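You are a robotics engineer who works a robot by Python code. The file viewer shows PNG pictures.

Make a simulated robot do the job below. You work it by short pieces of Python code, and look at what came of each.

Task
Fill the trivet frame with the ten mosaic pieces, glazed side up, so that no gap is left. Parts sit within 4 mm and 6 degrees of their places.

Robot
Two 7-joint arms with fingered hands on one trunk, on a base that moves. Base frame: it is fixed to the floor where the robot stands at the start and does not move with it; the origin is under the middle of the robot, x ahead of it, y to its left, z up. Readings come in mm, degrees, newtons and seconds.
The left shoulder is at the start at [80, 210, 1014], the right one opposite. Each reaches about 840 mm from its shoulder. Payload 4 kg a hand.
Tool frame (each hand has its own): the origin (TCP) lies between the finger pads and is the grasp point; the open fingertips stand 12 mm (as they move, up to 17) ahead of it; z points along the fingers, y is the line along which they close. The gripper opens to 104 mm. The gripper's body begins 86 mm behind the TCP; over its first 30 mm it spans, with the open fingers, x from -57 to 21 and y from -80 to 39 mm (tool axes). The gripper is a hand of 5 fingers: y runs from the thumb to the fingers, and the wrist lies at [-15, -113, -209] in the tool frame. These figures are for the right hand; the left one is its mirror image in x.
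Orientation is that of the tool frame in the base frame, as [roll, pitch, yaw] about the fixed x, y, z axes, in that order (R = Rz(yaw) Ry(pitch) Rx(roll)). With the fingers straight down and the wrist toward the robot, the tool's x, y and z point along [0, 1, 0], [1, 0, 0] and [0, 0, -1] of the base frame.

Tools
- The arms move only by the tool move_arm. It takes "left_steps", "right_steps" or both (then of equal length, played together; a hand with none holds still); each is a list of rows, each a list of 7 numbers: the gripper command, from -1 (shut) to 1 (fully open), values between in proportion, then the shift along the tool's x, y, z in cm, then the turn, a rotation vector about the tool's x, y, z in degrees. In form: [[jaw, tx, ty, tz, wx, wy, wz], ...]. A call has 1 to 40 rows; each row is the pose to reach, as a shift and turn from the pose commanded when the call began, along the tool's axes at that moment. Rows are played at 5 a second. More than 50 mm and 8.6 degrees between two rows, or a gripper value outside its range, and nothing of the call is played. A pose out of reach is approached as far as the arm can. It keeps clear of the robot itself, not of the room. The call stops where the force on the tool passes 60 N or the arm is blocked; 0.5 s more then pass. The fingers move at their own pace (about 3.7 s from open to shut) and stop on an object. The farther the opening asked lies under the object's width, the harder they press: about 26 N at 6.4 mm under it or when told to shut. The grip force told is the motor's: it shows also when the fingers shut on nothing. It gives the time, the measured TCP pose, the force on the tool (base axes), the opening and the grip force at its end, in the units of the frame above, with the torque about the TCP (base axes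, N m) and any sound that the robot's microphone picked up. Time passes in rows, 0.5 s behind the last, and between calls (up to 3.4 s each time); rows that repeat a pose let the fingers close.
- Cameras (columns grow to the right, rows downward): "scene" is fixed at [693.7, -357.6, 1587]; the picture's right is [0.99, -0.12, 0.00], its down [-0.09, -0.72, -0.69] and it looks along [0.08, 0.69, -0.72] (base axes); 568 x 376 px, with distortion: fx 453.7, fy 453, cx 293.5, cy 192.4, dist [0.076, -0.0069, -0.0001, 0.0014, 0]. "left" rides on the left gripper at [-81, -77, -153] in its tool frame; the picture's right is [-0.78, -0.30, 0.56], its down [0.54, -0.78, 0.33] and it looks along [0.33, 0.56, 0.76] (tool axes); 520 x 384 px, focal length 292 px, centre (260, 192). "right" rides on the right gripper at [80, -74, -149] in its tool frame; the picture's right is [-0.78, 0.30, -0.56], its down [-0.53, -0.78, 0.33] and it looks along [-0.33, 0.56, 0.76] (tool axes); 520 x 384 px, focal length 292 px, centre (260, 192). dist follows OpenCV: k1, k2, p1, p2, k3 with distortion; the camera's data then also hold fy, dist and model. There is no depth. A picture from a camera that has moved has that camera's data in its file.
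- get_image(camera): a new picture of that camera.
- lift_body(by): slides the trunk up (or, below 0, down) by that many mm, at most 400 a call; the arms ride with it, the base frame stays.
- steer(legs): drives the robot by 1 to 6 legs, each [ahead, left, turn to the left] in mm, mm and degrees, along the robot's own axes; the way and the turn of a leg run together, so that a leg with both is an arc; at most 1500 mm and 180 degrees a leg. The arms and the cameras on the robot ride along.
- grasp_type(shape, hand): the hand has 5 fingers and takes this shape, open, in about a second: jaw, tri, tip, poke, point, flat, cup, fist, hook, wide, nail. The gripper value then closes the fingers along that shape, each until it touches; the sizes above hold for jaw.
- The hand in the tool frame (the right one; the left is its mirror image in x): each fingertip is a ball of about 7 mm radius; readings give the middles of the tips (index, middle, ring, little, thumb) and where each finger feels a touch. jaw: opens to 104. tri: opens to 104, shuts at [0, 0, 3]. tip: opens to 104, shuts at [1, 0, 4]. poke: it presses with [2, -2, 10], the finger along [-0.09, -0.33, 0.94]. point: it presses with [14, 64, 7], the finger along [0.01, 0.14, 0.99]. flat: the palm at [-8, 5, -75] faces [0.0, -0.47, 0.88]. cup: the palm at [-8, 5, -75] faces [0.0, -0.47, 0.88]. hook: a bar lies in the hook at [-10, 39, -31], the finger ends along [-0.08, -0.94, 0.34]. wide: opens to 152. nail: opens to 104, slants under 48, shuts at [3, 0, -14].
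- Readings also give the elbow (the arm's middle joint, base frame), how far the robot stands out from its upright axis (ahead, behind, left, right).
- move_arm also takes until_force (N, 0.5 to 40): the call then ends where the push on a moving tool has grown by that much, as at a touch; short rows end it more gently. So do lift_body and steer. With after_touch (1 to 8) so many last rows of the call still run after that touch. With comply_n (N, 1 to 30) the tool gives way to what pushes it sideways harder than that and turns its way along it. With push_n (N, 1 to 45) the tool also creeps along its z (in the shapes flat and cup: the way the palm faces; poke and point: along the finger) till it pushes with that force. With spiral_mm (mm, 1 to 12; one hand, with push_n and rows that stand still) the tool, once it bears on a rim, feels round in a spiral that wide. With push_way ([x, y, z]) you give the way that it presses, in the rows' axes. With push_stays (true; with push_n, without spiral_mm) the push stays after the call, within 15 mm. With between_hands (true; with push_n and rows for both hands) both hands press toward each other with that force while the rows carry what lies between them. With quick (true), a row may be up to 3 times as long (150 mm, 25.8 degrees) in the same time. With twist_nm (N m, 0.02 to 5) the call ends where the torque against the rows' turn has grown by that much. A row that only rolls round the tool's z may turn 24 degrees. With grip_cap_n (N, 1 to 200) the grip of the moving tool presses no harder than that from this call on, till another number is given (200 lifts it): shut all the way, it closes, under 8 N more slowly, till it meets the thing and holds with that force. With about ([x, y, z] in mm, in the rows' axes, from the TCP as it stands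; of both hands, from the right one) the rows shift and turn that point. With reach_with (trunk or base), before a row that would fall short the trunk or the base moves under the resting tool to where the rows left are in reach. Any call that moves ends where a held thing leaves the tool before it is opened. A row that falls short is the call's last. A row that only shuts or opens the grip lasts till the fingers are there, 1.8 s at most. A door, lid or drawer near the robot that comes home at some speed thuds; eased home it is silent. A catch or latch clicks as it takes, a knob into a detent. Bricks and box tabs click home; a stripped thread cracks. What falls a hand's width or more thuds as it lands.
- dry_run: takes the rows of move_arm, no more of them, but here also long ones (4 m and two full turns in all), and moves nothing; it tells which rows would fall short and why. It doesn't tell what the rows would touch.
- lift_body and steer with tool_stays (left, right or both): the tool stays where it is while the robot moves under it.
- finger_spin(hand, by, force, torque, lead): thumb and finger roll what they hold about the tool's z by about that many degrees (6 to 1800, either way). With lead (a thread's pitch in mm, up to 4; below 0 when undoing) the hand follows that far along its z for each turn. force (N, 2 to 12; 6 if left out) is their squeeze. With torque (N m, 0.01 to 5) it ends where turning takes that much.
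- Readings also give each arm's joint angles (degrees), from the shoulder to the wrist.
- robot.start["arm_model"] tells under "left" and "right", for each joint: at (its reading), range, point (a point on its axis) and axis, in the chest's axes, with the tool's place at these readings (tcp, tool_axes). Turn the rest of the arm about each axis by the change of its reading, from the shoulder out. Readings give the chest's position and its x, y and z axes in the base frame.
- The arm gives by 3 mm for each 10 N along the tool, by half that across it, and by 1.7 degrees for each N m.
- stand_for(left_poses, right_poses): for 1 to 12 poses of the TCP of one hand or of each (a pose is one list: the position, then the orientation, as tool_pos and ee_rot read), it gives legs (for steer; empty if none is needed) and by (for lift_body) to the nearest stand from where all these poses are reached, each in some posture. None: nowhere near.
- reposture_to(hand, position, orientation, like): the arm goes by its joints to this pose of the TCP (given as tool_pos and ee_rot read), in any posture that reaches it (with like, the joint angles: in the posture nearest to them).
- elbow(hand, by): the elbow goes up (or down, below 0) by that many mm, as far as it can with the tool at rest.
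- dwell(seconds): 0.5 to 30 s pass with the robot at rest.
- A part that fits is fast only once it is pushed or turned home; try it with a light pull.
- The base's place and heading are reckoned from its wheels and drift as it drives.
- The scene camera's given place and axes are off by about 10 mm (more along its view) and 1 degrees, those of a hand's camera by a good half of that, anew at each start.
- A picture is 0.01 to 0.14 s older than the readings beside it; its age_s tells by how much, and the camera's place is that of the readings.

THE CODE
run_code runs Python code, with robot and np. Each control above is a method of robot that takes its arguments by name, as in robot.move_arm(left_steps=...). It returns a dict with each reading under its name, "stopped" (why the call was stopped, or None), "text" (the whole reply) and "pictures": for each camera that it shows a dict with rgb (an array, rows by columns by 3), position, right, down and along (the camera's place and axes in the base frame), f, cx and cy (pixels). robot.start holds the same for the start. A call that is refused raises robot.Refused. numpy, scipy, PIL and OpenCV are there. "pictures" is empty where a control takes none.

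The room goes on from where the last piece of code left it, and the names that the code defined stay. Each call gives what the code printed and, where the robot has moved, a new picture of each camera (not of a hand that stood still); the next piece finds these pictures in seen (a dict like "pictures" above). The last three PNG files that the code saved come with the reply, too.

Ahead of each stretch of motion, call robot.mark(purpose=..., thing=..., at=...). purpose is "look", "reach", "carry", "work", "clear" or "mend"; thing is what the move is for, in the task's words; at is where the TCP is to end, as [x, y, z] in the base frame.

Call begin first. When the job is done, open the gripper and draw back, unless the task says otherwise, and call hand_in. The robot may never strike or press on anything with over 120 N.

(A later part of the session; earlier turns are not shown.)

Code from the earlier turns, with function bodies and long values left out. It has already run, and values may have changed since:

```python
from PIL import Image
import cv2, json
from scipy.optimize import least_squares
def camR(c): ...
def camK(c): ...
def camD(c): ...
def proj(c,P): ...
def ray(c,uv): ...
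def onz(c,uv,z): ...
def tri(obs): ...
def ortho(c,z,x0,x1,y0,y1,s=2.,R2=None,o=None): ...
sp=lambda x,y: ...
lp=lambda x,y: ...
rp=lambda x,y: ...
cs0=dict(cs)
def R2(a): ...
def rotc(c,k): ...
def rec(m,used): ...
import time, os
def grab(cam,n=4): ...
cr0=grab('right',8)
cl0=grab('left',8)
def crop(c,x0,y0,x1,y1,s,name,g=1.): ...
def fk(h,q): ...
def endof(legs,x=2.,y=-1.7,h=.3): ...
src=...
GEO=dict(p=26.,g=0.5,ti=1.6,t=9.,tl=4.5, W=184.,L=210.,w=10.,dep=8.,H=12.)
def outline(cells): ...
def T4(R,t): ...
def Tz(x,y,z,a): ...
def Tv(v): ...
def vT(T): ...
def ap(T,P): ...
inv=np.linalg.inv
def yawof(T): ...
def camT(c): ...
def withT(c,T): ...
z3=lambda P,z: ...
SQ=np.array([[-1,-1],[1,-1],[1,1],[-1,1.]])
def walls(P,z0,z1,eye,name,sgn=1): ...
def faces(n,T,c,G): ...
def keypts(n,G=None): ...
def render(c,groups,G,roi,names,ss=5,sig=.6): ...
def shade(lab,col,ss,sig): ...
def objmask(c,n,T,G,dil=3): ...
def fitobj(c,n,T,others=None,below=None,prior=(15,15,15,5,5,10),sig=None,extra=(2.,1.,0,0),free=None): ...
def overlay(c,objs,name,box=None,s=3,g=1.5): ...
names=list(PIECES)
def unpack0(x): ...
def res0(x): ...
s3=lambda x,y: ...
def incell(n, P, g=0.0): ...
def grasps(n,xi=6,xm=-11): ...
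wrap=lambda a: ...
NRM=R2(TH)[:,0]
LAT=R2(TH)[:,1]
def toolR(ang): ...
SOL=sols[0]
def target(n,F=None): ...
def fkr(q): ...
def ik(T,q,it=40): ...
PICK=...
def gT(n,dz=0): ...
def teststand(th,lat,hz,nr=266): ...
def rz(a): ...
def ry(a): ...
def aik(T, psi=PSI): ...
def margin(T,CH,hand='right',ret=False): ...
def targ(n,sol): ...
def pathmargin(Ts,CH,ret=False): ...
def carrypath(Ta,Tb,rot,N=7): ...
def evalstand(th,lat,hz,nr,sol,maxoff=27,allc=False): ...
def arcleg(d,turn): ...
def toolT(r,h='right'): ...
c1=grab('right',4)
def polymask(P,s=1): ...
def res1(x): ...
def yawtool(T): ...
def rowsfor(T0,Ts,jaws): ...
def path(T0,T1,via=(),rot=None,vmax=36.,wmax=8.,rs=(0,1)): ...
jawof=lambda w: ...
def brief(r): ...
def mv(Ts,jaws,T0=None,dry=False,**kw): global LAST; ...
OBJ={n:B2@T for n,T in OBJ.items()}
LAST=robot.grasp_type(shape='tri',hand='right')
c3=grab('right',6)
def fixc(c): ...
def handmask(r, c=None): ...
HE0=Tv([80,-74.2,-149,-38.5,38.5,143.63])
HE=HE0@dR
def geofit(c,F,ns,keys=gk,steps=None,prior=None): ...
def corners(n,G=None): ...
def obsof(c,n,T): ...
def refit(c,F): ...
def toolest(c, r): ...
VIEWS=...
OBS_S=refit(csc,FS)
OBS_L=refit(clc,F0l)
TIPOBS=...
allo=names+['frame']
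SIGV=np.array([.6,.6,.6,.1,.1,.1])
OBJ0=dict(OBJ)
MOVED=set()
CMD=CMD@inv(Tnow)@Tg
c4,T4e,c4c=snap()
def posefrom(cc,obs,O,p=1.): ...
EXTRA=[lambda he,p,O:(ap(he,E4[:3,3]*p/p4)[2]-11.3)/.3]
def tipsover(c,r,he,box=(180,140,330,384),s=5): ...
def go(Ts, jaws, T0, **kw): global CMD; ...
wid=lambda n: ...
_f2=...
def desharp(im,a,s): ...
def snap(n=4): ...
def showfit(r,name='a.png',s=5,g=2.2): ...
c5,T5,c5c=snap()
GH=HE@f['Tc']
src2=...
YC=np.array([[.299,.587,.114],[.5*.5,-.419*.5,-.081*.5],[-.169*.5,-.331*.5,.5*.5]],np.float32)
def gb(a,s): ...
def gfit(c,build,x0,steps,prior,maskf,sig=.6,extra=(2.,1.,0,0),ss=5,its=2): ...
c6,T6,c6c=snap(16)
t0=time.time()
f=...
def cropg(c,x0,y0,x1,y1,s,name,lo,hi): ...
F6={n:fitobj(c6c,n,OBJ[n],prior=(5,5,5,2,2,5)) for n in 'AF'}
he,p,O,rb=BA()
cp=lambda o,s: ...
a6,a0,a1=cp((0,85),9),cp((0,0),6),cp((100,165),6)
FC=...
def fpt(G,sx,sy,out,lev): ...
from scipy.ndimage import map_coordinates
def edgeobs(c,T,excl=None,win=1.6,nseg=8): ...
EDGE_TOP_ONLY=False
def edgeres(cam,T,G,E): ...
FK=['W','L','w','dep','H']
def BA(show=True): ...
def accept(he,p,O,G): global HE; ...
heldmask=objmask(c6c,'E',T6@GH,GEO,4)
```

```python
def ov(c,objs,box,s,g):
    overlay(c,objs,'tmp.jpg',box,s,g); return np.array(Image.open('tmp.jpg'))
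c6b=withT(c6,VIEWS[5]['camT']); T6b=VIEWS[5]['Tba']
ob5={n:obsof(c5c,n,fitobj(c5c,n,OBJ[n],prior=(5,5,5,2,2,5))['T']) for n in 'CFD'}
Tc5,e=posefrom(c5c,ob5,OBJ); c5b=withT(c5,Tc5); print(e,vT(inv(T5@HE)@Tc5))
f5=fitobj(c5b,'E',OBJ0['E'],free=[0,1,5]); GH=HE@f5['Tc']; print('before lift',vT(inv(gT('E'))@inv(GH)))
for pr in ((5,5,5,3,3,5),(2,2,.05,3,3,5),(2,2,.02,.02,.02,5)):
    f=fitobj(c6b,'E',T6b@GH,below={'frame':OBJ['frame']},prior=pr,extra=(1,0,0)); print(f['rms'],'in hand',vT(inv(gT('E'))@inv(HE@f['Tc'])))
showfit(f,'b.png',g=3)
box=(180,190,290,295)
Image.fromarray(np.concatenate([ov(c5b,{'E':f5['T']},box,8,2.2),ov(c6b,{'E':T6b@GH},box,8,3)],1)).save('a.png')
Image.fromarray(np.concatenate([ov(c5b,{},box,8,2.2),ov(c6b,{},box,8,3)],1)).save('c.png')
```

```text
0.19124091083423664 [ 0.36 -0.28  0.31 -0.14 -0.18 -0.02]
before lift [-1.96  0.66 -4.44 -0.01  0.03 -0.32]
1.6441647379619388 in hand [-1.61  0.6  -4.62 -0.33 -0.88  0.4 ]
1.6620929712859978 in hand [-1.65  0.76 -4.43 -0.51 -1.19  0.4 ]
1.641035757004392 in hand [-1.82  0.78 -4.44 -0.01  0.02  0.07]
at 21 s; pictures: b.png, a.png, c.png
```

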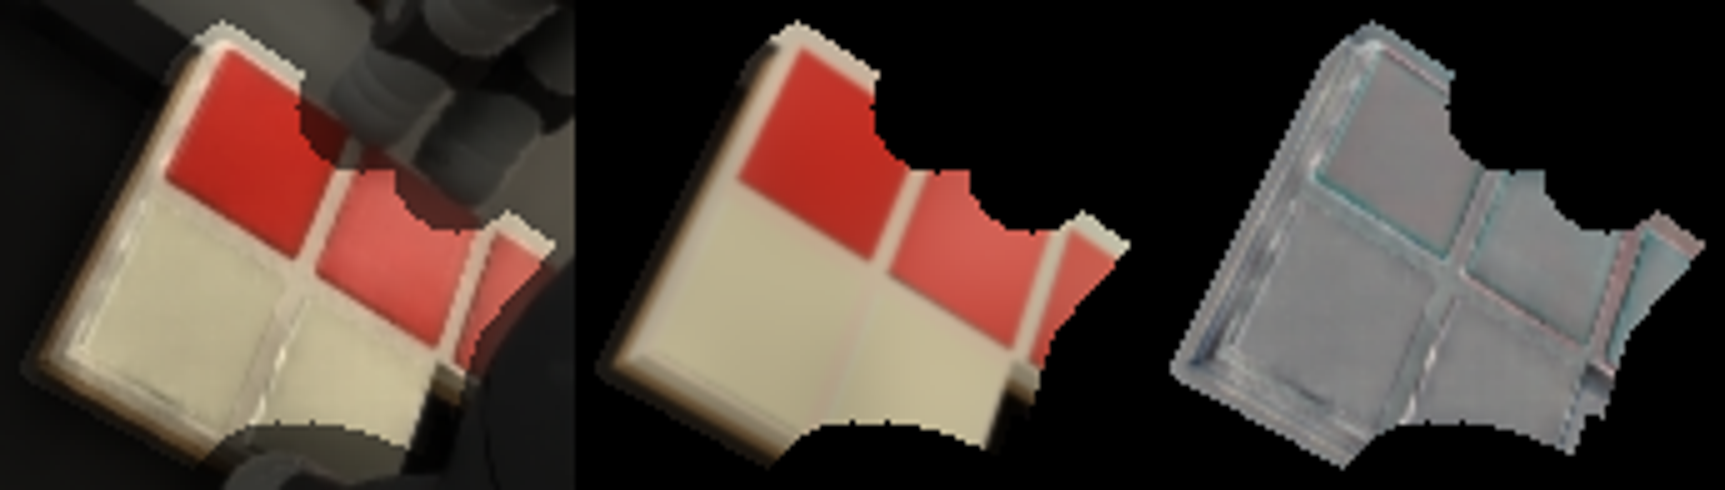

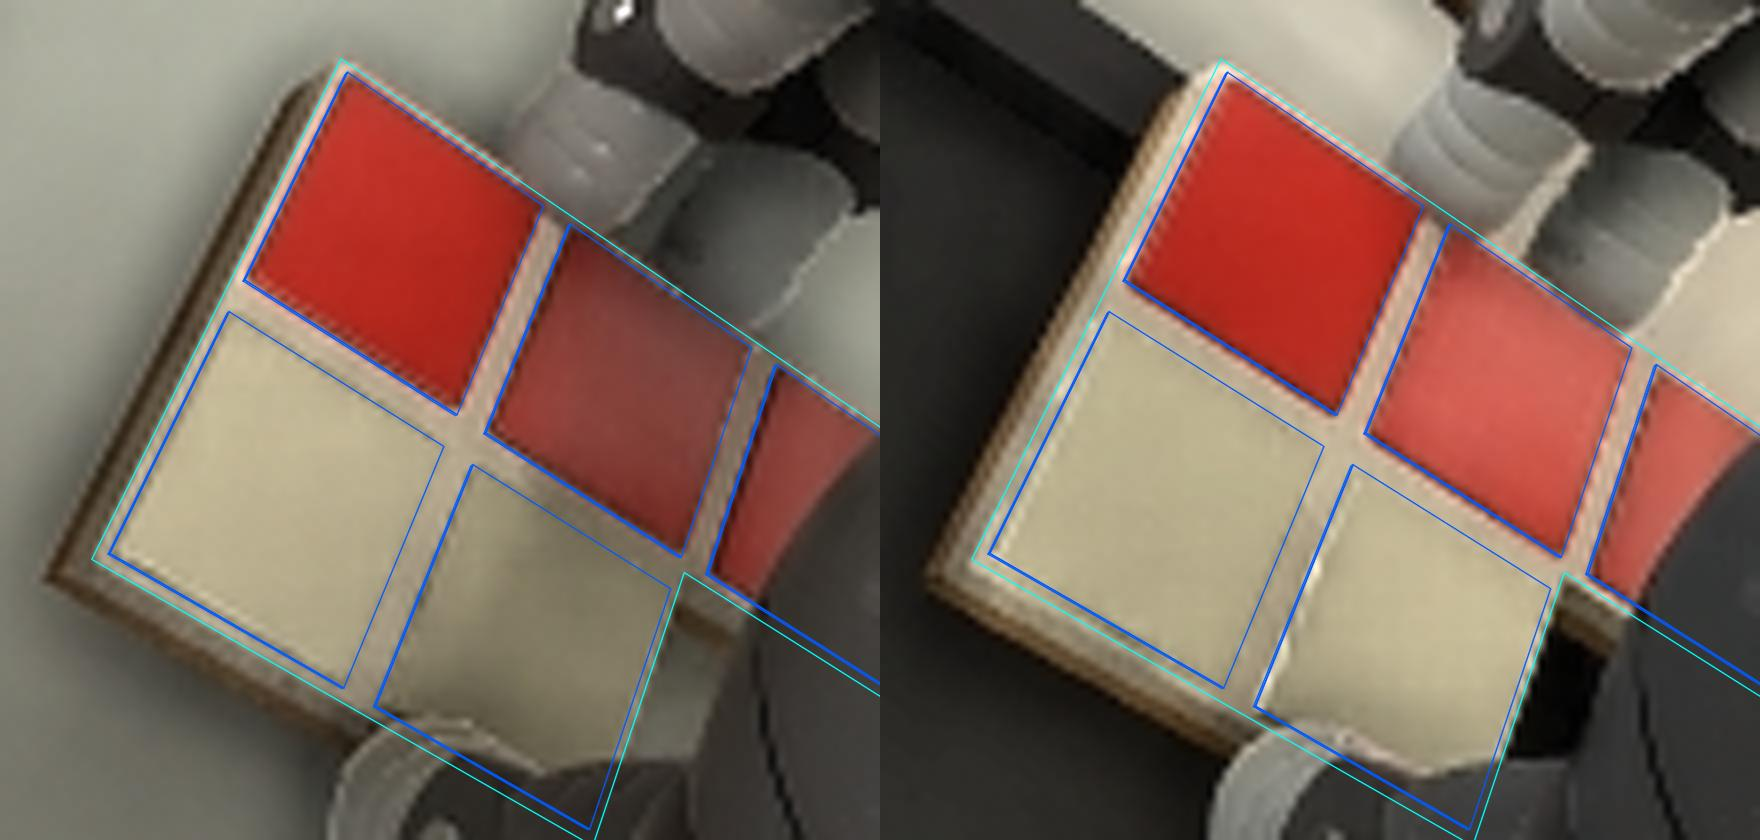

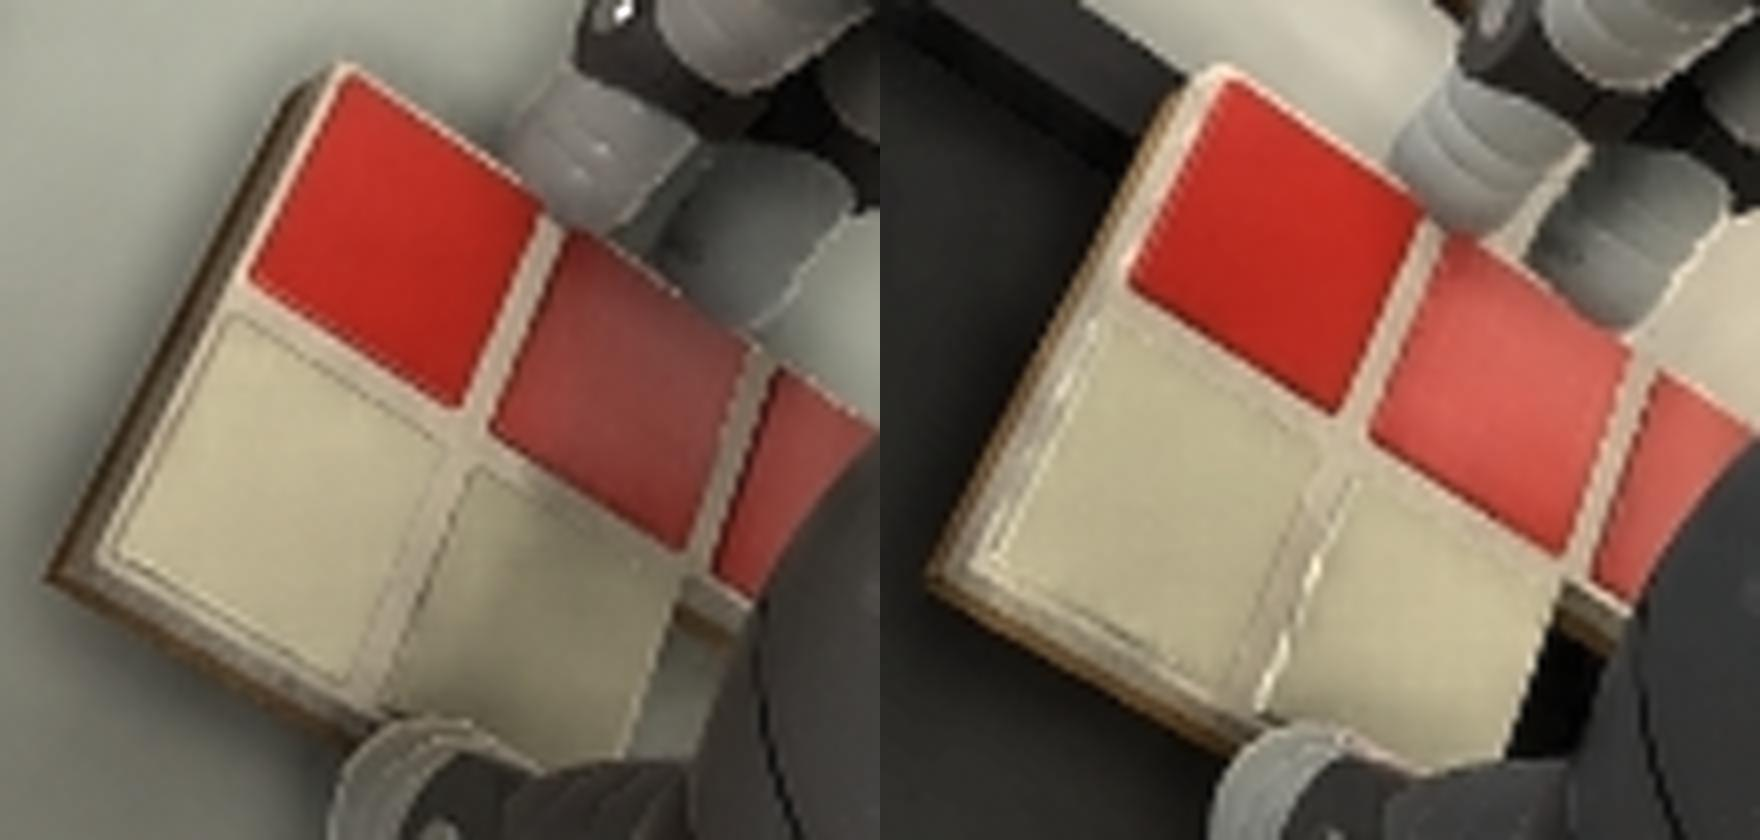

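```python
GRID={c:n for n,e in SOL.items() for c in e[4]}
CEN={n:(np.array(SOL[n][4],float).mean(0)-[3,3.5]) for n in names}
PLACED={}   # n -> (dx,dy,dyaw) of its middle, in the frame's axes
def contacts():
    L=[]
    for (x,y),n in GRID.items():
        for d in ((1,0),(0,1),(-1,0),(0,-1)):
            m=GRID.get((x+d[0],y+d[1]),'rim')
            if m==n or (m!='rim' and sum(d)<0): continue
            d=np.array(d,float); t=np.array([-d[1],d[0]])
            for s in (-.5,.5): L.append((n,m,np.array([x-3,y-3.5])+d/2+s*t,d))
    return L
CT=contacts()
def gaps(D):
    p=GEO['p']; out=[]
    def disp(n,q):
        r=(q-CEN[n])*p; return np.array(D[n][:2])+np.radians(D[n][2])*np.array([-r[1],r[0]])
    for n,m,q,d in CT:
        if m=='rim': g=GEO['g']+((GEO['W']-7*p)/2 if d[0] else (GEO['L']-8*p)/2)-disp(n,q)@d
        else: g=2*GEO['g']+(disp(m,q)-disp(n,q))@d
        out.append(g)
    return np.array(out)
ISRIM=np.array([c[1]=='rim' for c in CT])
def plan(cur=None):
    fr=[n for n in names if n not in PLACED]
    def D(x): return {**PLACED,**{n:x[3*i:3*i+3] for i,n in enumerate(fr)}}
    r=least_squares(lambda x:np.r_[np.exp(-(gaps(D(x))+.75*ISRIM-1.5)/.6),x*np.tile([.1,.1,1.],len(fr))],np.zeros(3*len(fr)))
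    return D(r.x)
def poseD(n,d):
    c=Tz(*(CEN[n]*GEO['p']),0,0); F=OBJ['frame']
    return F@c@Tz(d[0],d[1],0,d[2])@inv(c)@inv(F)@target(n)
def devof(n,T):
    c=Tz(*(CEN[n]*GEO['p']),GEO['t']-GEO['dep'],0); F=OBJ['frame']
    return vT(inv(c)@inv(F)@T@inv(target(n))@F@c)
def mingaps(n,d):
    D={m:np.zeros(3) for m in names}; D.update(PLACED); D[n]=d; g=gaps(D); out={}
    for (a,b,q,dd),v in zip(CT,g):
        if n in (a,b):
            o=b if a==n else a; dd=dd if a==n else -dd
            if o=='rim' or o in PLACED:
                k=o+('+x' if dd[0]>0 else '-x' if dd[0]<0 else '+y' if dd[1]>0 else '-y'); out[k]=round(float(min(out.get(k,9),v)),1)
    return out
DP=plan(); print(DP); g=gaps(DP); print(g[ISRIM].min(),g[~ISRIM].min())
GH=inv(gT('E')@Tv([-1.8,.72,-4.5,-.1,-.3,.1]))
Tf=poseD('E',DP['E'])@inv(GH); print(vT(Tf))
Th=Tz(0,0,11.5,0)@Tf
go(path(T6b,Th,vmax=8,wmax=2),jawof(wid('E')-8),T6b)
```

```text
{'A': array([-0.8 , -0.35,  0.04]), 'B': array([-0.34, -0.84,  0.04]), 'C': array([0.62, 0.22, 0.09]), 'D': array([-0.74,  0.87, -0.01]), 'E': array([0.12, 0.8 , 0.02]), 'F': array([ 0.16, -0.33, -0.09]), 'G': array([ 0.08, -0.78,  0.11]), 'H': array([ 0.55, -0.93,  0.2 ]), 'I': array([-0.33,  0.36,  0.08]), 'J': array([ 0.87, -0.15, -0.04])}
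0.7678224227524793 1.1790071402933884
[798.15 247.12 842.   -75.87 162.93   0.33]
stopped None | pos [798.1, 246.8, 853.9] [179.7, 0.3, -130.2] F [-0.6, 0.1, -0.8] [-0.02, 0.01, -0.02] w 43.2 grip 9.4
 tips [[9.2, 27.2, 4.3], [-8.2, 28.0, 4.3], [-25.5, -3.9, -65.1], [-36.8, -5.9, -70.7], [-0.3, -30.9, 3.3]] 
 q [2.8, 20.7, 6.2, 101.7, 37.9, -111.6, -65.2] elbow [759.0, -20.2, 885.2] chest [494.8, -80.3, 1173.9] {'right_touch': [[9.4, 22.4, 4.2], [-8.4, 22.7, 4.0], None, None, [-0.3, -25.9, 5.1]], "right joints allow a turn about the tool's z of": [130.0, -160.0]}
 err [ 0.27 -0.17 -0.4  -0.22  0.04  0.14]
at 22 s; pictures: scene, right
```

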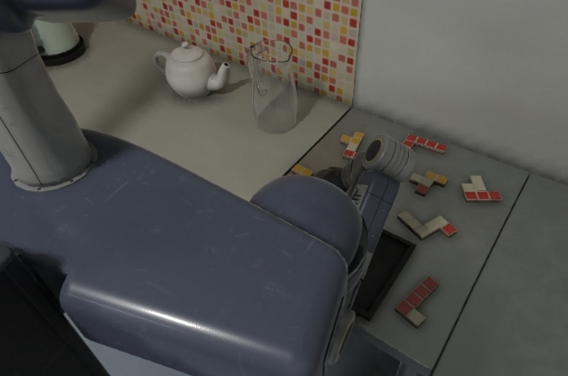

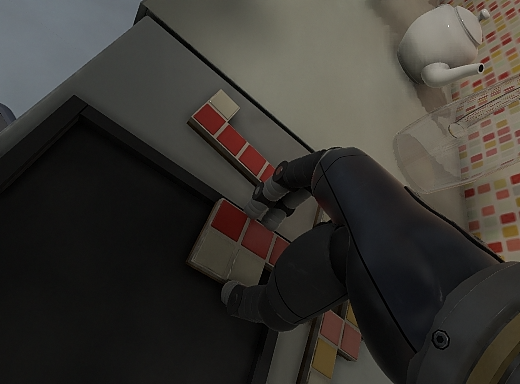

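```python
def visfrac(c,n,T,extra=None):
    cc=c if extra is None else dict(c,hand=c['hand']|extra)
    P=ap(T,corners(n))
    if ((P-c['position'])@c['along']).min()<30: return 0
    return obsof(cc,n,T)[1].sum()
def locate(held=None,GH=None,n=8,skip=(),add=False,verbose=True):
    c,T,cc=snap(n); cm=dict(cc)
    if held: cm['hand']=cc['hand']|objmask(cc,held,T@GH,GEO,3)
    obs={}; Tb=T.copy(); inframe={k:OBJ[k] for k in list(PLACED)+['frame']}
    cand=[k for k in names if k!=held and k not in skip and (k not in MOVED or k in PLACED) and visfrac(cm,k,OBJ[k])>=7]
    def solve(E):
        def f(x):
            cam=withT(c,T@Tv(x)@HE)
            return np.concatenate([x/SIGV]+[(proj(cam,ap(OBJ[k],corners(k)[ok]))-uv[ok]).ravel()/(.4 if k in PLACED or not held else .7) for k,(uv,ok) in obs.items()]+[edgeres(cam,OBJ['frame'],GEO,E)/.3])
        r=least_squares(f,np.zeros(6),loss='soft_l1'); return T@Tv(r.x),r
    for k in cand:
        cam=withT(cm,Tb@HE)
        f=fitobj(cam,k,OBJ[k],others=inframe if k in PLACED else None,prior=(4,4,2,.7,.7,2),extra=(2,1,0))
        if f is not None: obs[k]=obsof(cam,k,f['T'])
    Tb,r=solve([])
    for win in (3 if not obs else 2,1.2):
        E=edgeobs(withT(cm,Tb@HE),OBJ['frame'],np.any([objmask(withT(cm,Tb@HE),k,OBJ[k],GEO,1) for k in PLACED],0) if PLACED else None,win=win); Tb,r=solve(E)
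    cb=withT(cc,Tb@HE)
    if verbose: print('locate',r.x,'edges',len(E),np.sqrt(np.mean(edgeres(cb,OBJ['frame'],GEO,E)**2)).round(2) if E else '',{k:(int(ok.sum()),(proj(cb,ap(OBJ[k],corners(k)[ok]))-uv[ok]).mean(0).round(1).tolist()) for k,(uv,ok) in obs.items()},'vs cmd',vT(inv(CMD)@Tb))
    if add: VIEWS.append(dict(T=T,obs={k:v for k,v in obs.items() if k not in MOVED},E=E,c=c,r=LAST))
    return cb,Tb
def heldfit(cb,Tb,n,GH,prior=(2,2,.15,.4,.4,3)):
    f=fitobj(cb,n,Tb@GH,below={k:OBJ[k] for k in ['frame']+[m for m in PLACED if m!=n]},prior=prior,extra=(1,0,0))
    print('held: change',f['x'],'rms',round(f['rms'],2),'in hand',vT(inv(gT(n))@inv(HE@f['Tc']))); return HE@f['Tc'],f
cb,Tb=locate('E',GH,add=True)
GH2,f=heldfit(cb,Tb,'E',GH)
d=devof('E',Tb@GH2); print(d,DP['E'],mingaps('E',d[[0,1,5]]))
overlay(cb,{'frame':OBJ['frame'],'E':Tb@GH2},'a.png',(40,80,330,384),4,3.5)
```

```text
locate [ 0.24 -0.73  0.13 -0.01 -0.07  0.13] edges 17 0.22 {'A': (18, [-0.1, -0.0]), 'F': (15, [0.1, 0.2])} vs cmd [ 0.91  0.47 -0.24 -0.32 -0.17  0.29]
held: change [-0.14  0.02  0.2   0.54 -0.48  0.18] rms 1.72 in hand [-1.78  0.89 -4.33  0.38 -0.84  0.28]
[ 0.19  0.54 11.57  0.7   0.49 -0.05] [0.12 0.8  0.02] {'rim+y': 1.2, 'rim+x': 1.5}
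at 22 s; pictures: a.png
```

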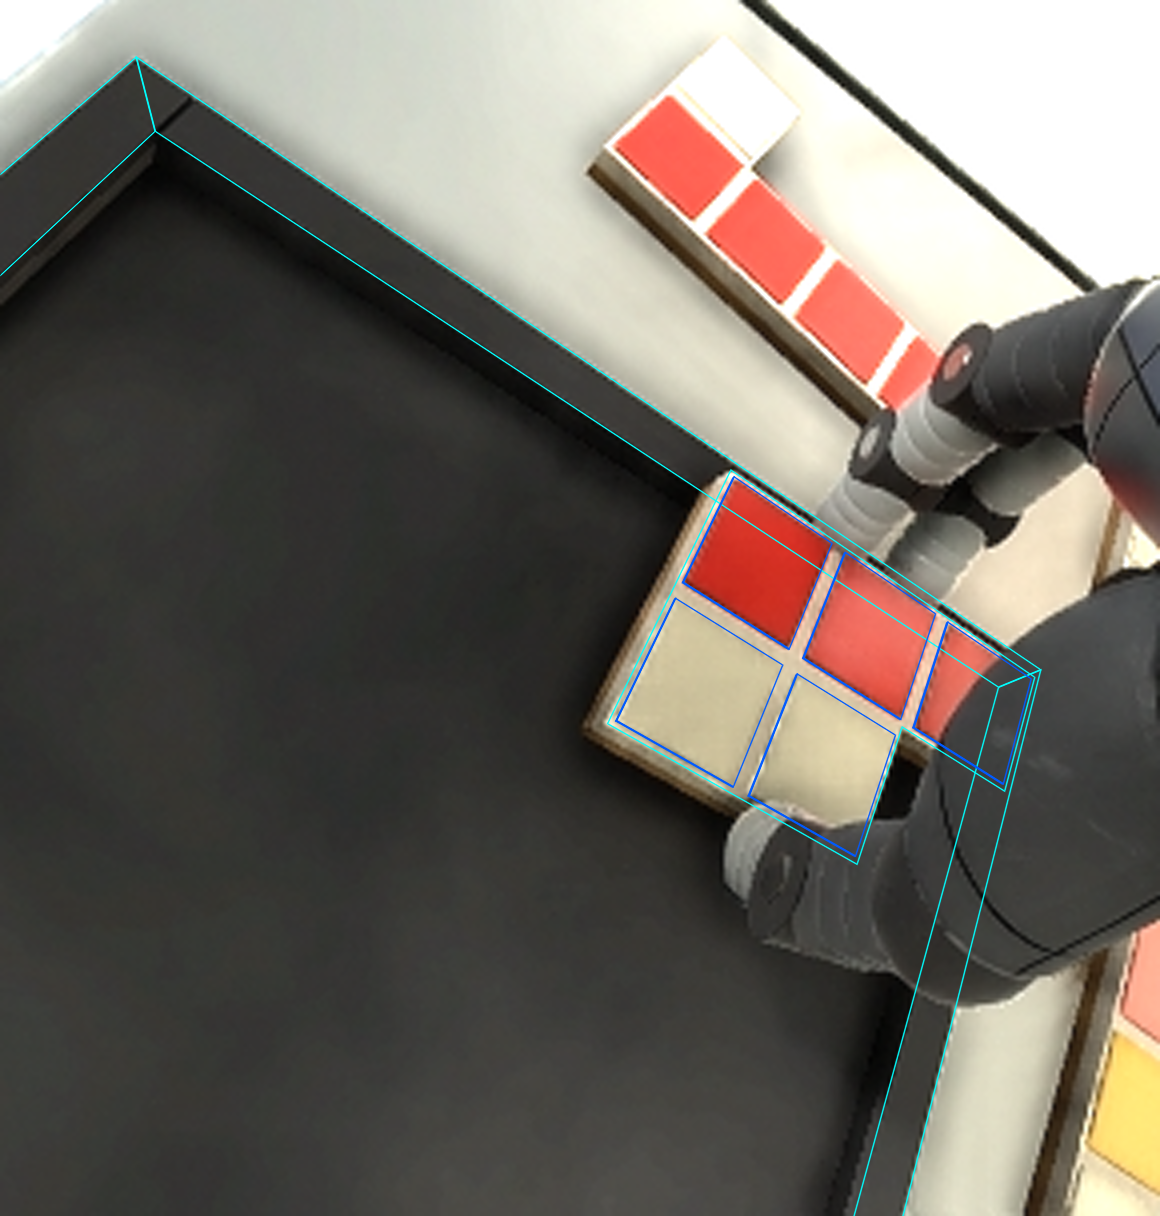

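```python
T1=OBJ['frame']@Tz(0,.2,0,0)@inv(OBJ['frame'])@Tb
Ts=[Tz(0,0,-z,0)@T1 for z in (1.5,3,4,5,5.7,6.4,7.1,7.8,8.5)]
r=go(Ts,jawof(wid('E')-8),Tb,until_force=2.0)
cb,Tb=locate('E',GH)
if r['stopped']: CMD[2,3]=Tb[2,3]
GH2,f=heldfit(cb,Tb,'E',GH)
d=devof('E',Tb@GH2); print(d,DP['E'],mingaps('E',d[[0,1,5]]),Tb[2,3])
```

```text
stopped stopped in row 9 (right hand): the force on the tool changed by as much as was asked; the commanded pose now lies on the row's line, as far along as the tool got | pos [799.0, 246.0, 848.2] [179.7, 0.3, -130.1] F [-0.2, 0.4, -0.4] [0.0, -0.01, -0.01] w 43.8 grip 9.1
 tips [[9.2, 27.2, 4.3], [-8.2, 28.0, 4.3], [-25.5, -3.9, -65.1], [-36.8, -5.9, -70.7], [-0.3, -30.9, 3.3]] 
 q [2.8, 20.1, 6.1, 101.2, 37.7, -110.7, -65.9] elbow [755.9, -24.0, 885.4] chest [494.9, -80.3, 1173.9] {'right_touch': [[9.0, 23.0, 4.0], [-8.0, 22.7, 3.9], None, None, [1.0, -26.3, 4.9]], "right joints allow a turn about the tool's z of": [270.0, -160.0], 'stopped in row 9 (right hand)': "the force on the tool changed by as much as was asked; the commanded pose now lies on the row's line, as far along as the tool got"}
 err [ 0.35 -1.42 -3.35 -0.    0.08 -0.21]
locate [-0.01  0.37  0.01 -0.05 -0.1   0.17] edges 17 0.24 {'A': (18, [-0.1, -0.0]), 'F': (13, [0.2, 0.1])} vs cmd [ 0.28  0.38 -3.17 -0.36 -0.18  0.32]
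held: change [-0.23 -0.02  0.18  0.47 -0.56  0.25] rms 1.59 in hand [-1.74  0.99 -4.35  0.46 -0.77  0.35]
[0.83 0.52 5.98 0.81 0.42 0.01] [0.12 0.8  0.02] {'rim+y': 1.3, 'rim+x': 0.9} 847.8016629830248
at 24 s; pictures: scene, right
```

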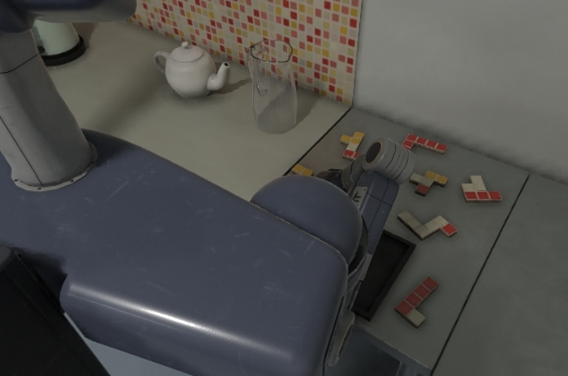

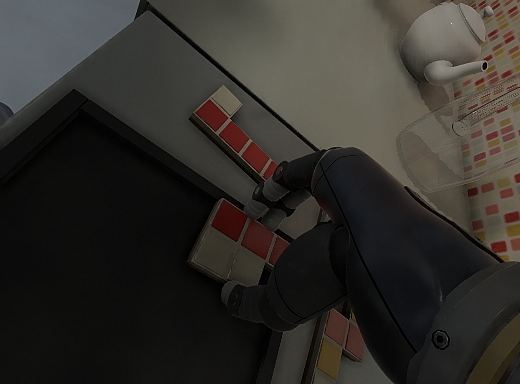

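```python
robot.mark(purpose='clear',thing='P-shaped mosaic piece',at=(Tb[:3,3]+[0,0,30]).round().tolist())
go([Tb],jawof(wid('E')+7),Tb)
def placedfit(n,guess,others=()):
    global cb,Tb
    OBJ[n]=guess; PLACED.pop(n,None)
    cb,Tb=locate(n,inv(toolT(LAST))@guess)
    PLACED[n]=np.zeros(3)
    for m in (n,)+tuple(others):
        oth={k:OBJ[k] for k in ['frame']+list(PLACED)}
        f6=fitobj(cb,m,OBJ[m],others=oth,prior=(4,4,4,4,4,3),extra=(2,1,0,0))
        f=fitobj(cb,m,OBJ[m],others=oth,free=[0,1,5],extra=(2,1,0,0)); OBJ[m]=f['T']; d=devof(m,f['T']); PLACED[m]=d[[0,1,5]]
        print(m,'free fit',devof(m,f6['T']),round(f6['rms'],2),'| flat fit',PLACED[m],round(f['rms'],2),mingaps(m,PLACED[m]))
    overlay(cb,{k:OBJ[k] for k in ['frame']+list(PLACED)},'a.png',(60,110,360,384),4,3)
placedfit('E',poseD('E',d[[0,1,5]]))
```

```text
stopped None | pos [798.5, 245.5, 847.7] [179.7, 0.3, -130.1] F [-0.1, 0.1, 0.1] [0.02, 0.0, 0.0] w 57.8 grip 0.1
 tips [[9.3, 36.4, 4.6], [-8.8, 36.4, 4.3], [-25.1, -5.6, -57.9], [-35.5, -9.3, -65.2], [-0.4, -37.2, 2.6]] 
 q [2.8, 19.9, 6.1, 101.3, 37.7, -110.6, -65.9] elbow [754.6, -20.1, 885.3] chest [494.8, -80.3, 1173.9] {'left_mean force': [-0.05, -0.09, -0.17], 'right_mean force': [0.12, -0.13, 0.43], "right joints allow a turn about the tool's z of": [270.0, -160.0]}
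 err [ 1.68 -1.24  0.08  0.03  0.09 -0.23]
locate [ 0.1   0.36  0.21 -0.03 -0.03  0.12] edges 17 0.24 {'A': (17, [-0.1, -0.0]), 'F': (13, [0.1, 0.2])} vs cmd [ 1.09  0.44  0.68 -0.34 -0.12  0.26]
E free fit [ 0.2   0.35  1.48 -0.79  0.46  0.23] 1.52 | flat fit [0.83 1.03 0.28] 1.78 {'rim+y': 0.6, 'rim+x': 0.8}
at 25 s; pictures: scene, right, a.png
```

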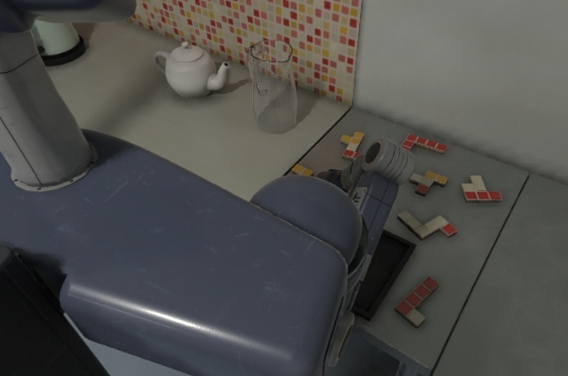

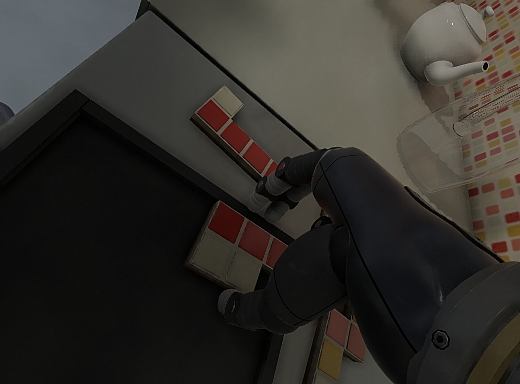

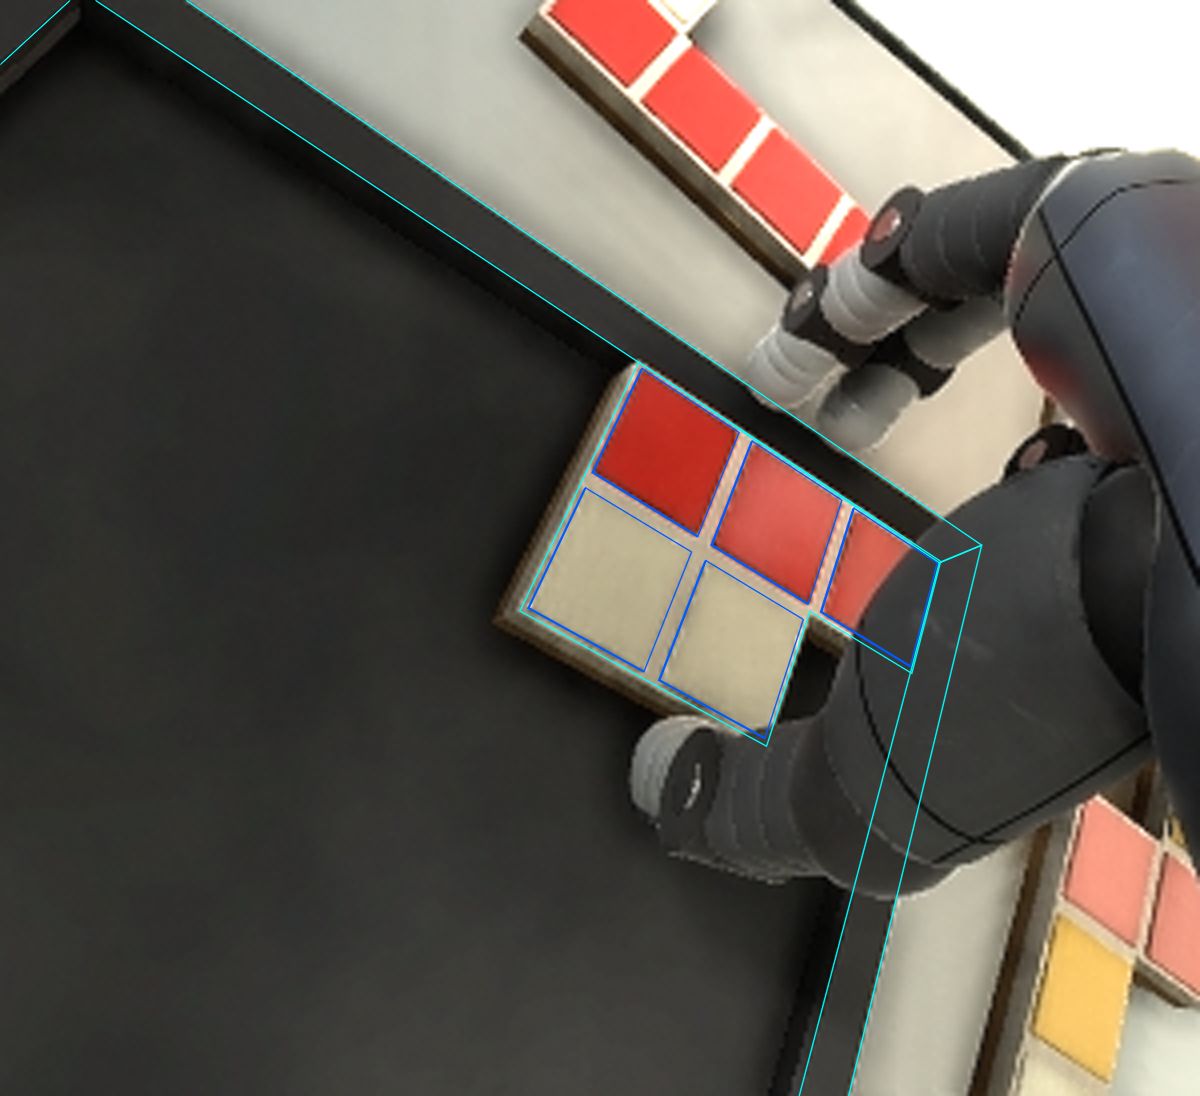

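```python
cE=cb; TE=Tb
c3b=withT(c3,VIEWS[3]['camT']); c4b=withT(c4,VIEWS[4]['camT']); a3=cp((160,120),5)
Wp=np.r_[onz(c3b,[a3(562,0),a3(745,157)],820),onz(c4b,[a3(724,0),a3(886,136)],820)]
print(ap(inv(OBJ['D']),Wp)-[2*GEO['p'],0,0])
cropg(c4,100,0,400,200,4,'a.png',40,120)
cam=withT(c3,HE)
def onx(uv,x):
    d=ray(cam,[uv])[0]; return cam['position']+d*(x-cam['position'][0])/d[0]
for nm,uv in (('dip64',a3(513,310)),('pip64',a3(614,226)),('dip43',(160+394/4,120+280/4)),('pip43',(160+474/4,120+202/4)),('dip104',(804/3,520/3)),('pip104',(852/3,507/3))):
    print(nm,[onx(uv,x) for x in (14,17,20)])
for n in names: print(n,(OBJ[n]@gT(n))[:2,3]@NRM,(OBJ[n]@gT(n))[:2,3]@LAT)
print(Wp[:,:2]@NRM,Wp[:,:2]@LAT)
crop(cs0,60,0,180,120,8,'b.png',1.5)
```

```text
[[ 44.3   14.13 -10.37]
 [ 40.29 -42.96 -10.39]
 [ 42.91  -9.79 -10.38]
 [ 42.48 -59.35 -10.4 ]]
dip64 [array([14.  , 49.19, -4.88]), array([ 17.  ,  43.53, -11.86]), array([ 20.  ,  37.87, -18.84])]
pip64 [array([ 14.  ,  54.35, -26.98]), array([ 17.  ,  48.47, -33.01]), array([ 20.  ,  42.58, -39.03])]
dip43 [array([14.  , 41.14, -4.36]), array([ 17.  ,  35.83, -11.37]), array([ 20.  ,  30.51, -18.37])]
pip43 [array([ 14.  ,  50.23, -24.32]), array([ 17.  ,  44.53, -30.46]), array([ 20.  ,  38.82, -36.6 ])]
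dip104 [array([14.  , 55.44, -9.2 ]), array([ 17.  ,  49.51, -15.99]), array([ 20.  ,  43.58, -22.79])]
pip104 [array([ 14.  ,  47.79, -31.47]), array([ 17.  ,  42.19, -37.3 ]), array([ 20.  ,  36.59, -43.13])]
A 674.9150823625341 -344.2831091040058
B 808.7692014270583 -312.1804410033796
C 980.6919301730779 -336.2397737426295
D 1079.978430022496 -485.69079981309665
E 714.3919207871581 -432.05911360063595
F 835.271746816126 -439.2569245900471
G 954.6494890498243 -556.7972052686104
H 1003.9850146003921 -656.8790665247599
I 840.4941704490012 -621.8481044383159
J 664.6777157106644 -669.1950572358653
[1120.03 1121.55 1120.96 1125.33] [-439.74 -496.95 -463.68 -513.05]
at 25 s; pictures: a.png, b.png
```

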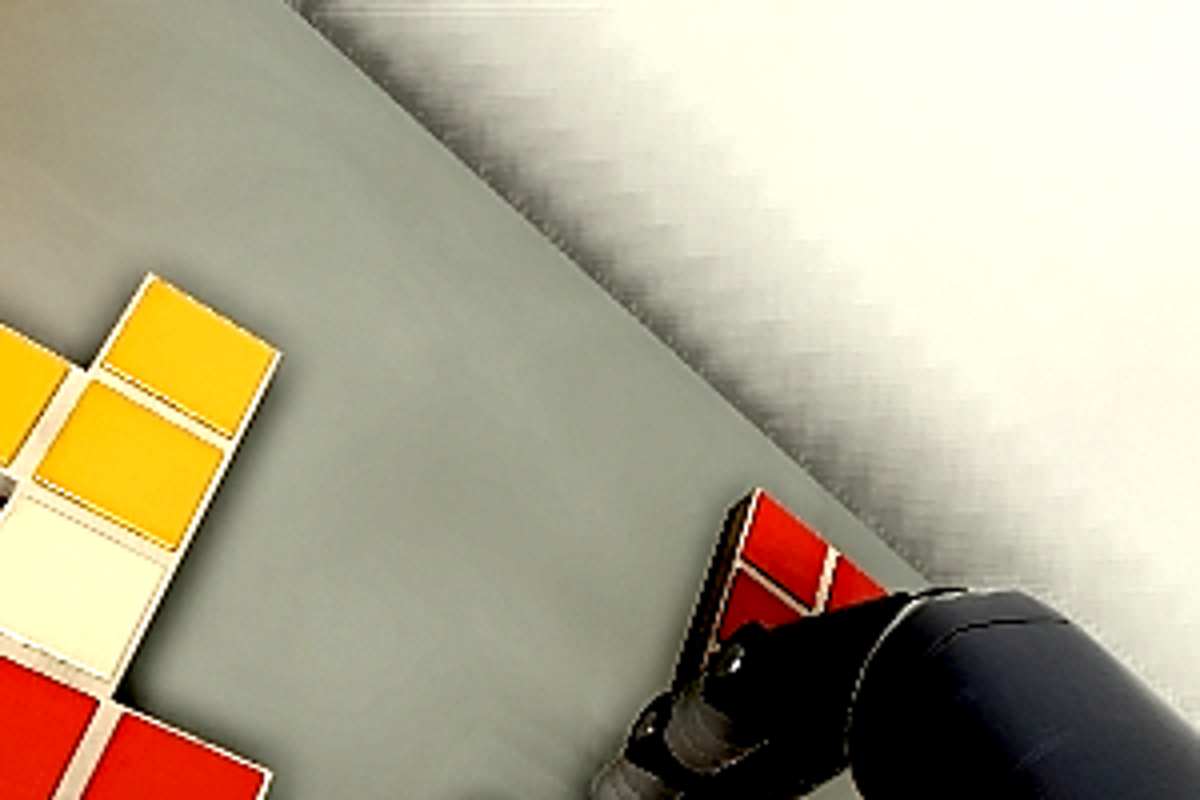

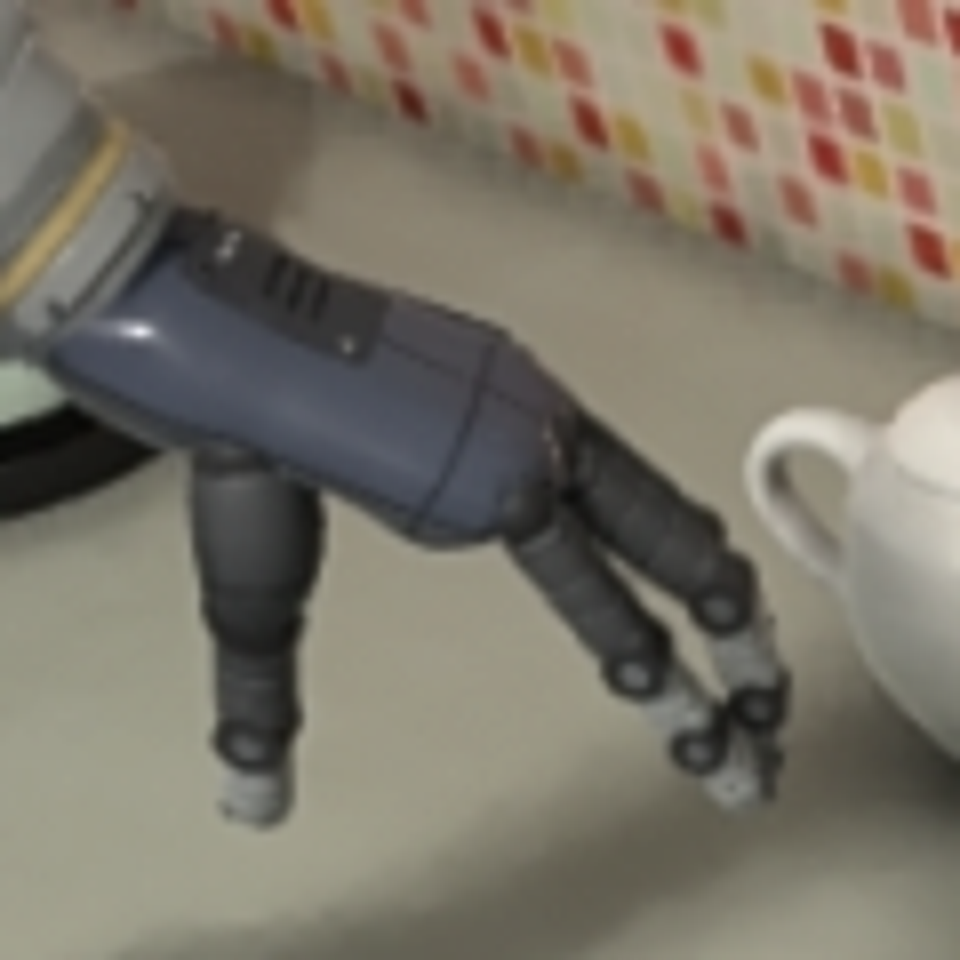

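```python
PICK['D']=(0,(1,-.25),3)
def drytest(n,rot=None,rot0=None):
    Tp=OBJ[n]@gT(n,4.5); Tq=target(n)@gT(n,11); T0=toolT(LAST)
    up=lambda T,z:Tz(0,0,z,0)@T
    A=path(up(T0,20),up(Tp,30),rot=rot0,vmax=90,wmax=25); B=path(up(Tp,30),up(Tq,20),rot=rot,vmax=90,wmax=25)
    print(n,'pick row',len(A)+2,'place row',len(A)+len(B)+4)
    mv([up(T0,20)]+A+[Tp,up(Tp,30)]+B+[Tq],0,dry=True)
drytest('D')
crop(cs0,330,20,400,130,10,'b.png',1.5)
```

```text
D pick row 8 place row 18
18 every row is in reach
right fingertips at the last pose, as now bent (base frame): [[700.0, 166.0, 845.0], [712.0, 180.0, 845.0], [754.0, 166.0, 907.0], [764.0, 172.0, 914.0], [762.0, 126.0, 846.0]]
at 25 s; pictures: scene, b.png
```

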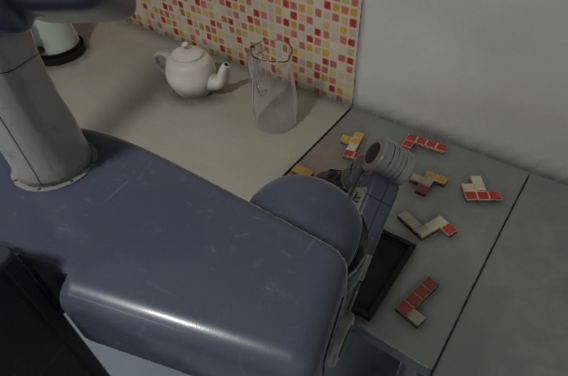

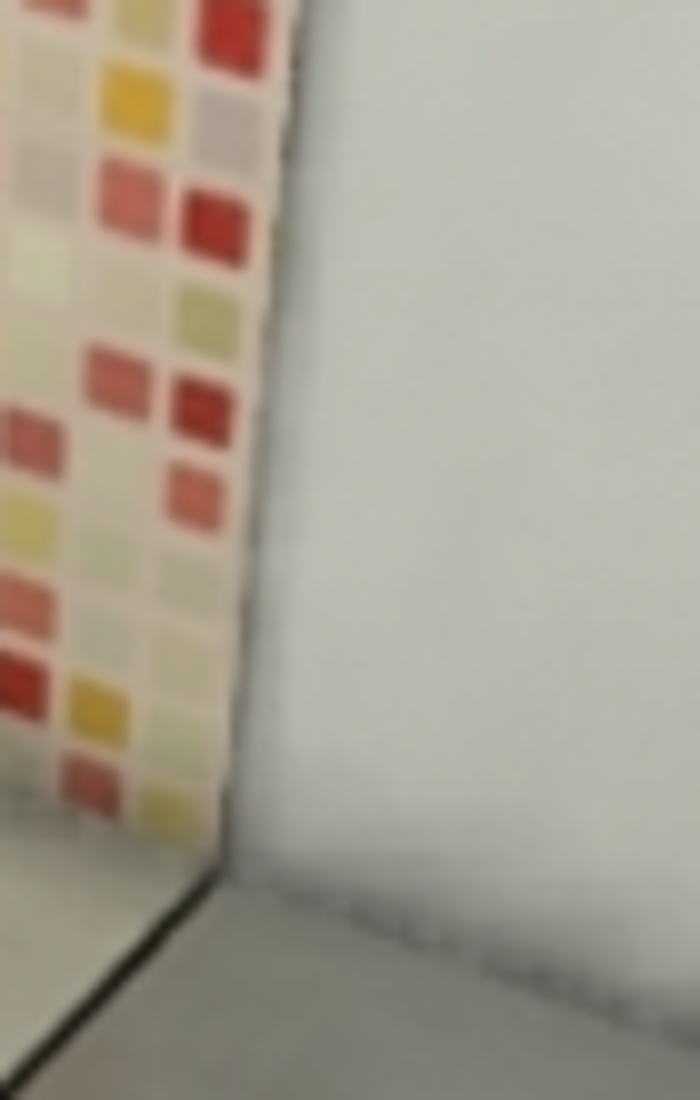

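```python
LABEL={'A':'left L-shaped mosaic piece','B':'hook-shaped mosaic piece','C':'branched mosaic piece','D':'big red L mosaic piece','E':'P-shaped mosaic piece','F':'centre mosaic piece','G':'F-shaped mosaic piece','H':'stepped corner mosaic piece','I':'cream zigzag mosaic piece','J':'right L-shaped mosaic piece'}
up=lambda T,z:Tz(0,0,z,0)@T
GZ=4.5
def reach(n,rot=None,h=16,back=0,op=12,lift=45,via=None,rs=(.06,.97),dry=False):
    Tp=OBJ[n]@gT(n,GZ); Th=up(Tp,h)@T4(np.eye(3),[0,-back,0]); T0=CMD.copy()
    Ts=path(T0,Th,via=[T0[:3,3]+[0,0,lift]]+(via or [])+[np.r_[Th[:2,3],T0[2,3]+lift-10]],rot=rot,rs=rs)
    j0=jawof(LAST['right_width']); j1=jawof(wid(n)+op)
    jaws=[j0 if (i<len(Ts)/2 and max(t[2,3] for t in Ts[:i+1])<T0[2,3]+6) else j1 for i in range(len(Ts))]
    if dry: return go(Ts,jaws,T0,dry=True)
    robot.mark(purpose='reach',thing=LABEL[n],at=Tp[:3,3].round().tolist())
    return go(Ts,jaws,T0)
def lookpick(n,add=True):
    global cb,Tb
    cb,Tb=locate(add=add)
    f=fitobj(cb,n,OBJ[n],free=[0,1,5]); print(n,'seen off by',f['x'],round(f['rms'],2)); OBJ[n]=f['T']
    print('to go',vT(inv(Tb)@OBJ[n]@gT(n,GZ)))
    overlay(cb,{n:OBJ[n]},'a.png',(100,120,360,384),3,2.3)
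CMD[2,3]+=.5
reach('D',back=12,op=10); lookpick('D')
```

```text
stopped None | pos [1042.3, 464.2, 850.5] [-179.9, -0.3, 143.5] F [0.8, 0.7, 0.2] [-0.03, 0.0, -0.01] w 84.4 grip 0.0
 tips [[8.7, 48.2, 4.7], [-9.1, 48.6, 4.1], [-25.4, -7.2, -55.5], [-36.3, -7.4, -62.3], [0.3, -49.8, 2.2]] 
 q [2.6, 56.8, 8.9, 43.1, -9.4, -62.5, 3.7] elbow [825.8, 116.7, 992.6] chest [495.3, -79.7, 1173.9] {"right joints allow a turn about the tool's z of": [50.0, -50.0]}
 err [-1.37 -1.04  0.33  0.13  0.33  0.35]
locate [ 0.    0.19 -0.07 -0.03 -0.01 -0.03] edges 0  {'C': (10, [0.0, -0.1]), 'D': (18, [0.0, 0.0])} vs cmd [-1.14 -0.54  0.39  0.1   0.29  0.3 ]
D seen off by [0.08 0.03 0.09] 2.57
to go [ 1.15 12.61 15.6  -0.1  -0.29 -0.39]
at 29 s; pictures: scene, right, a.png
```

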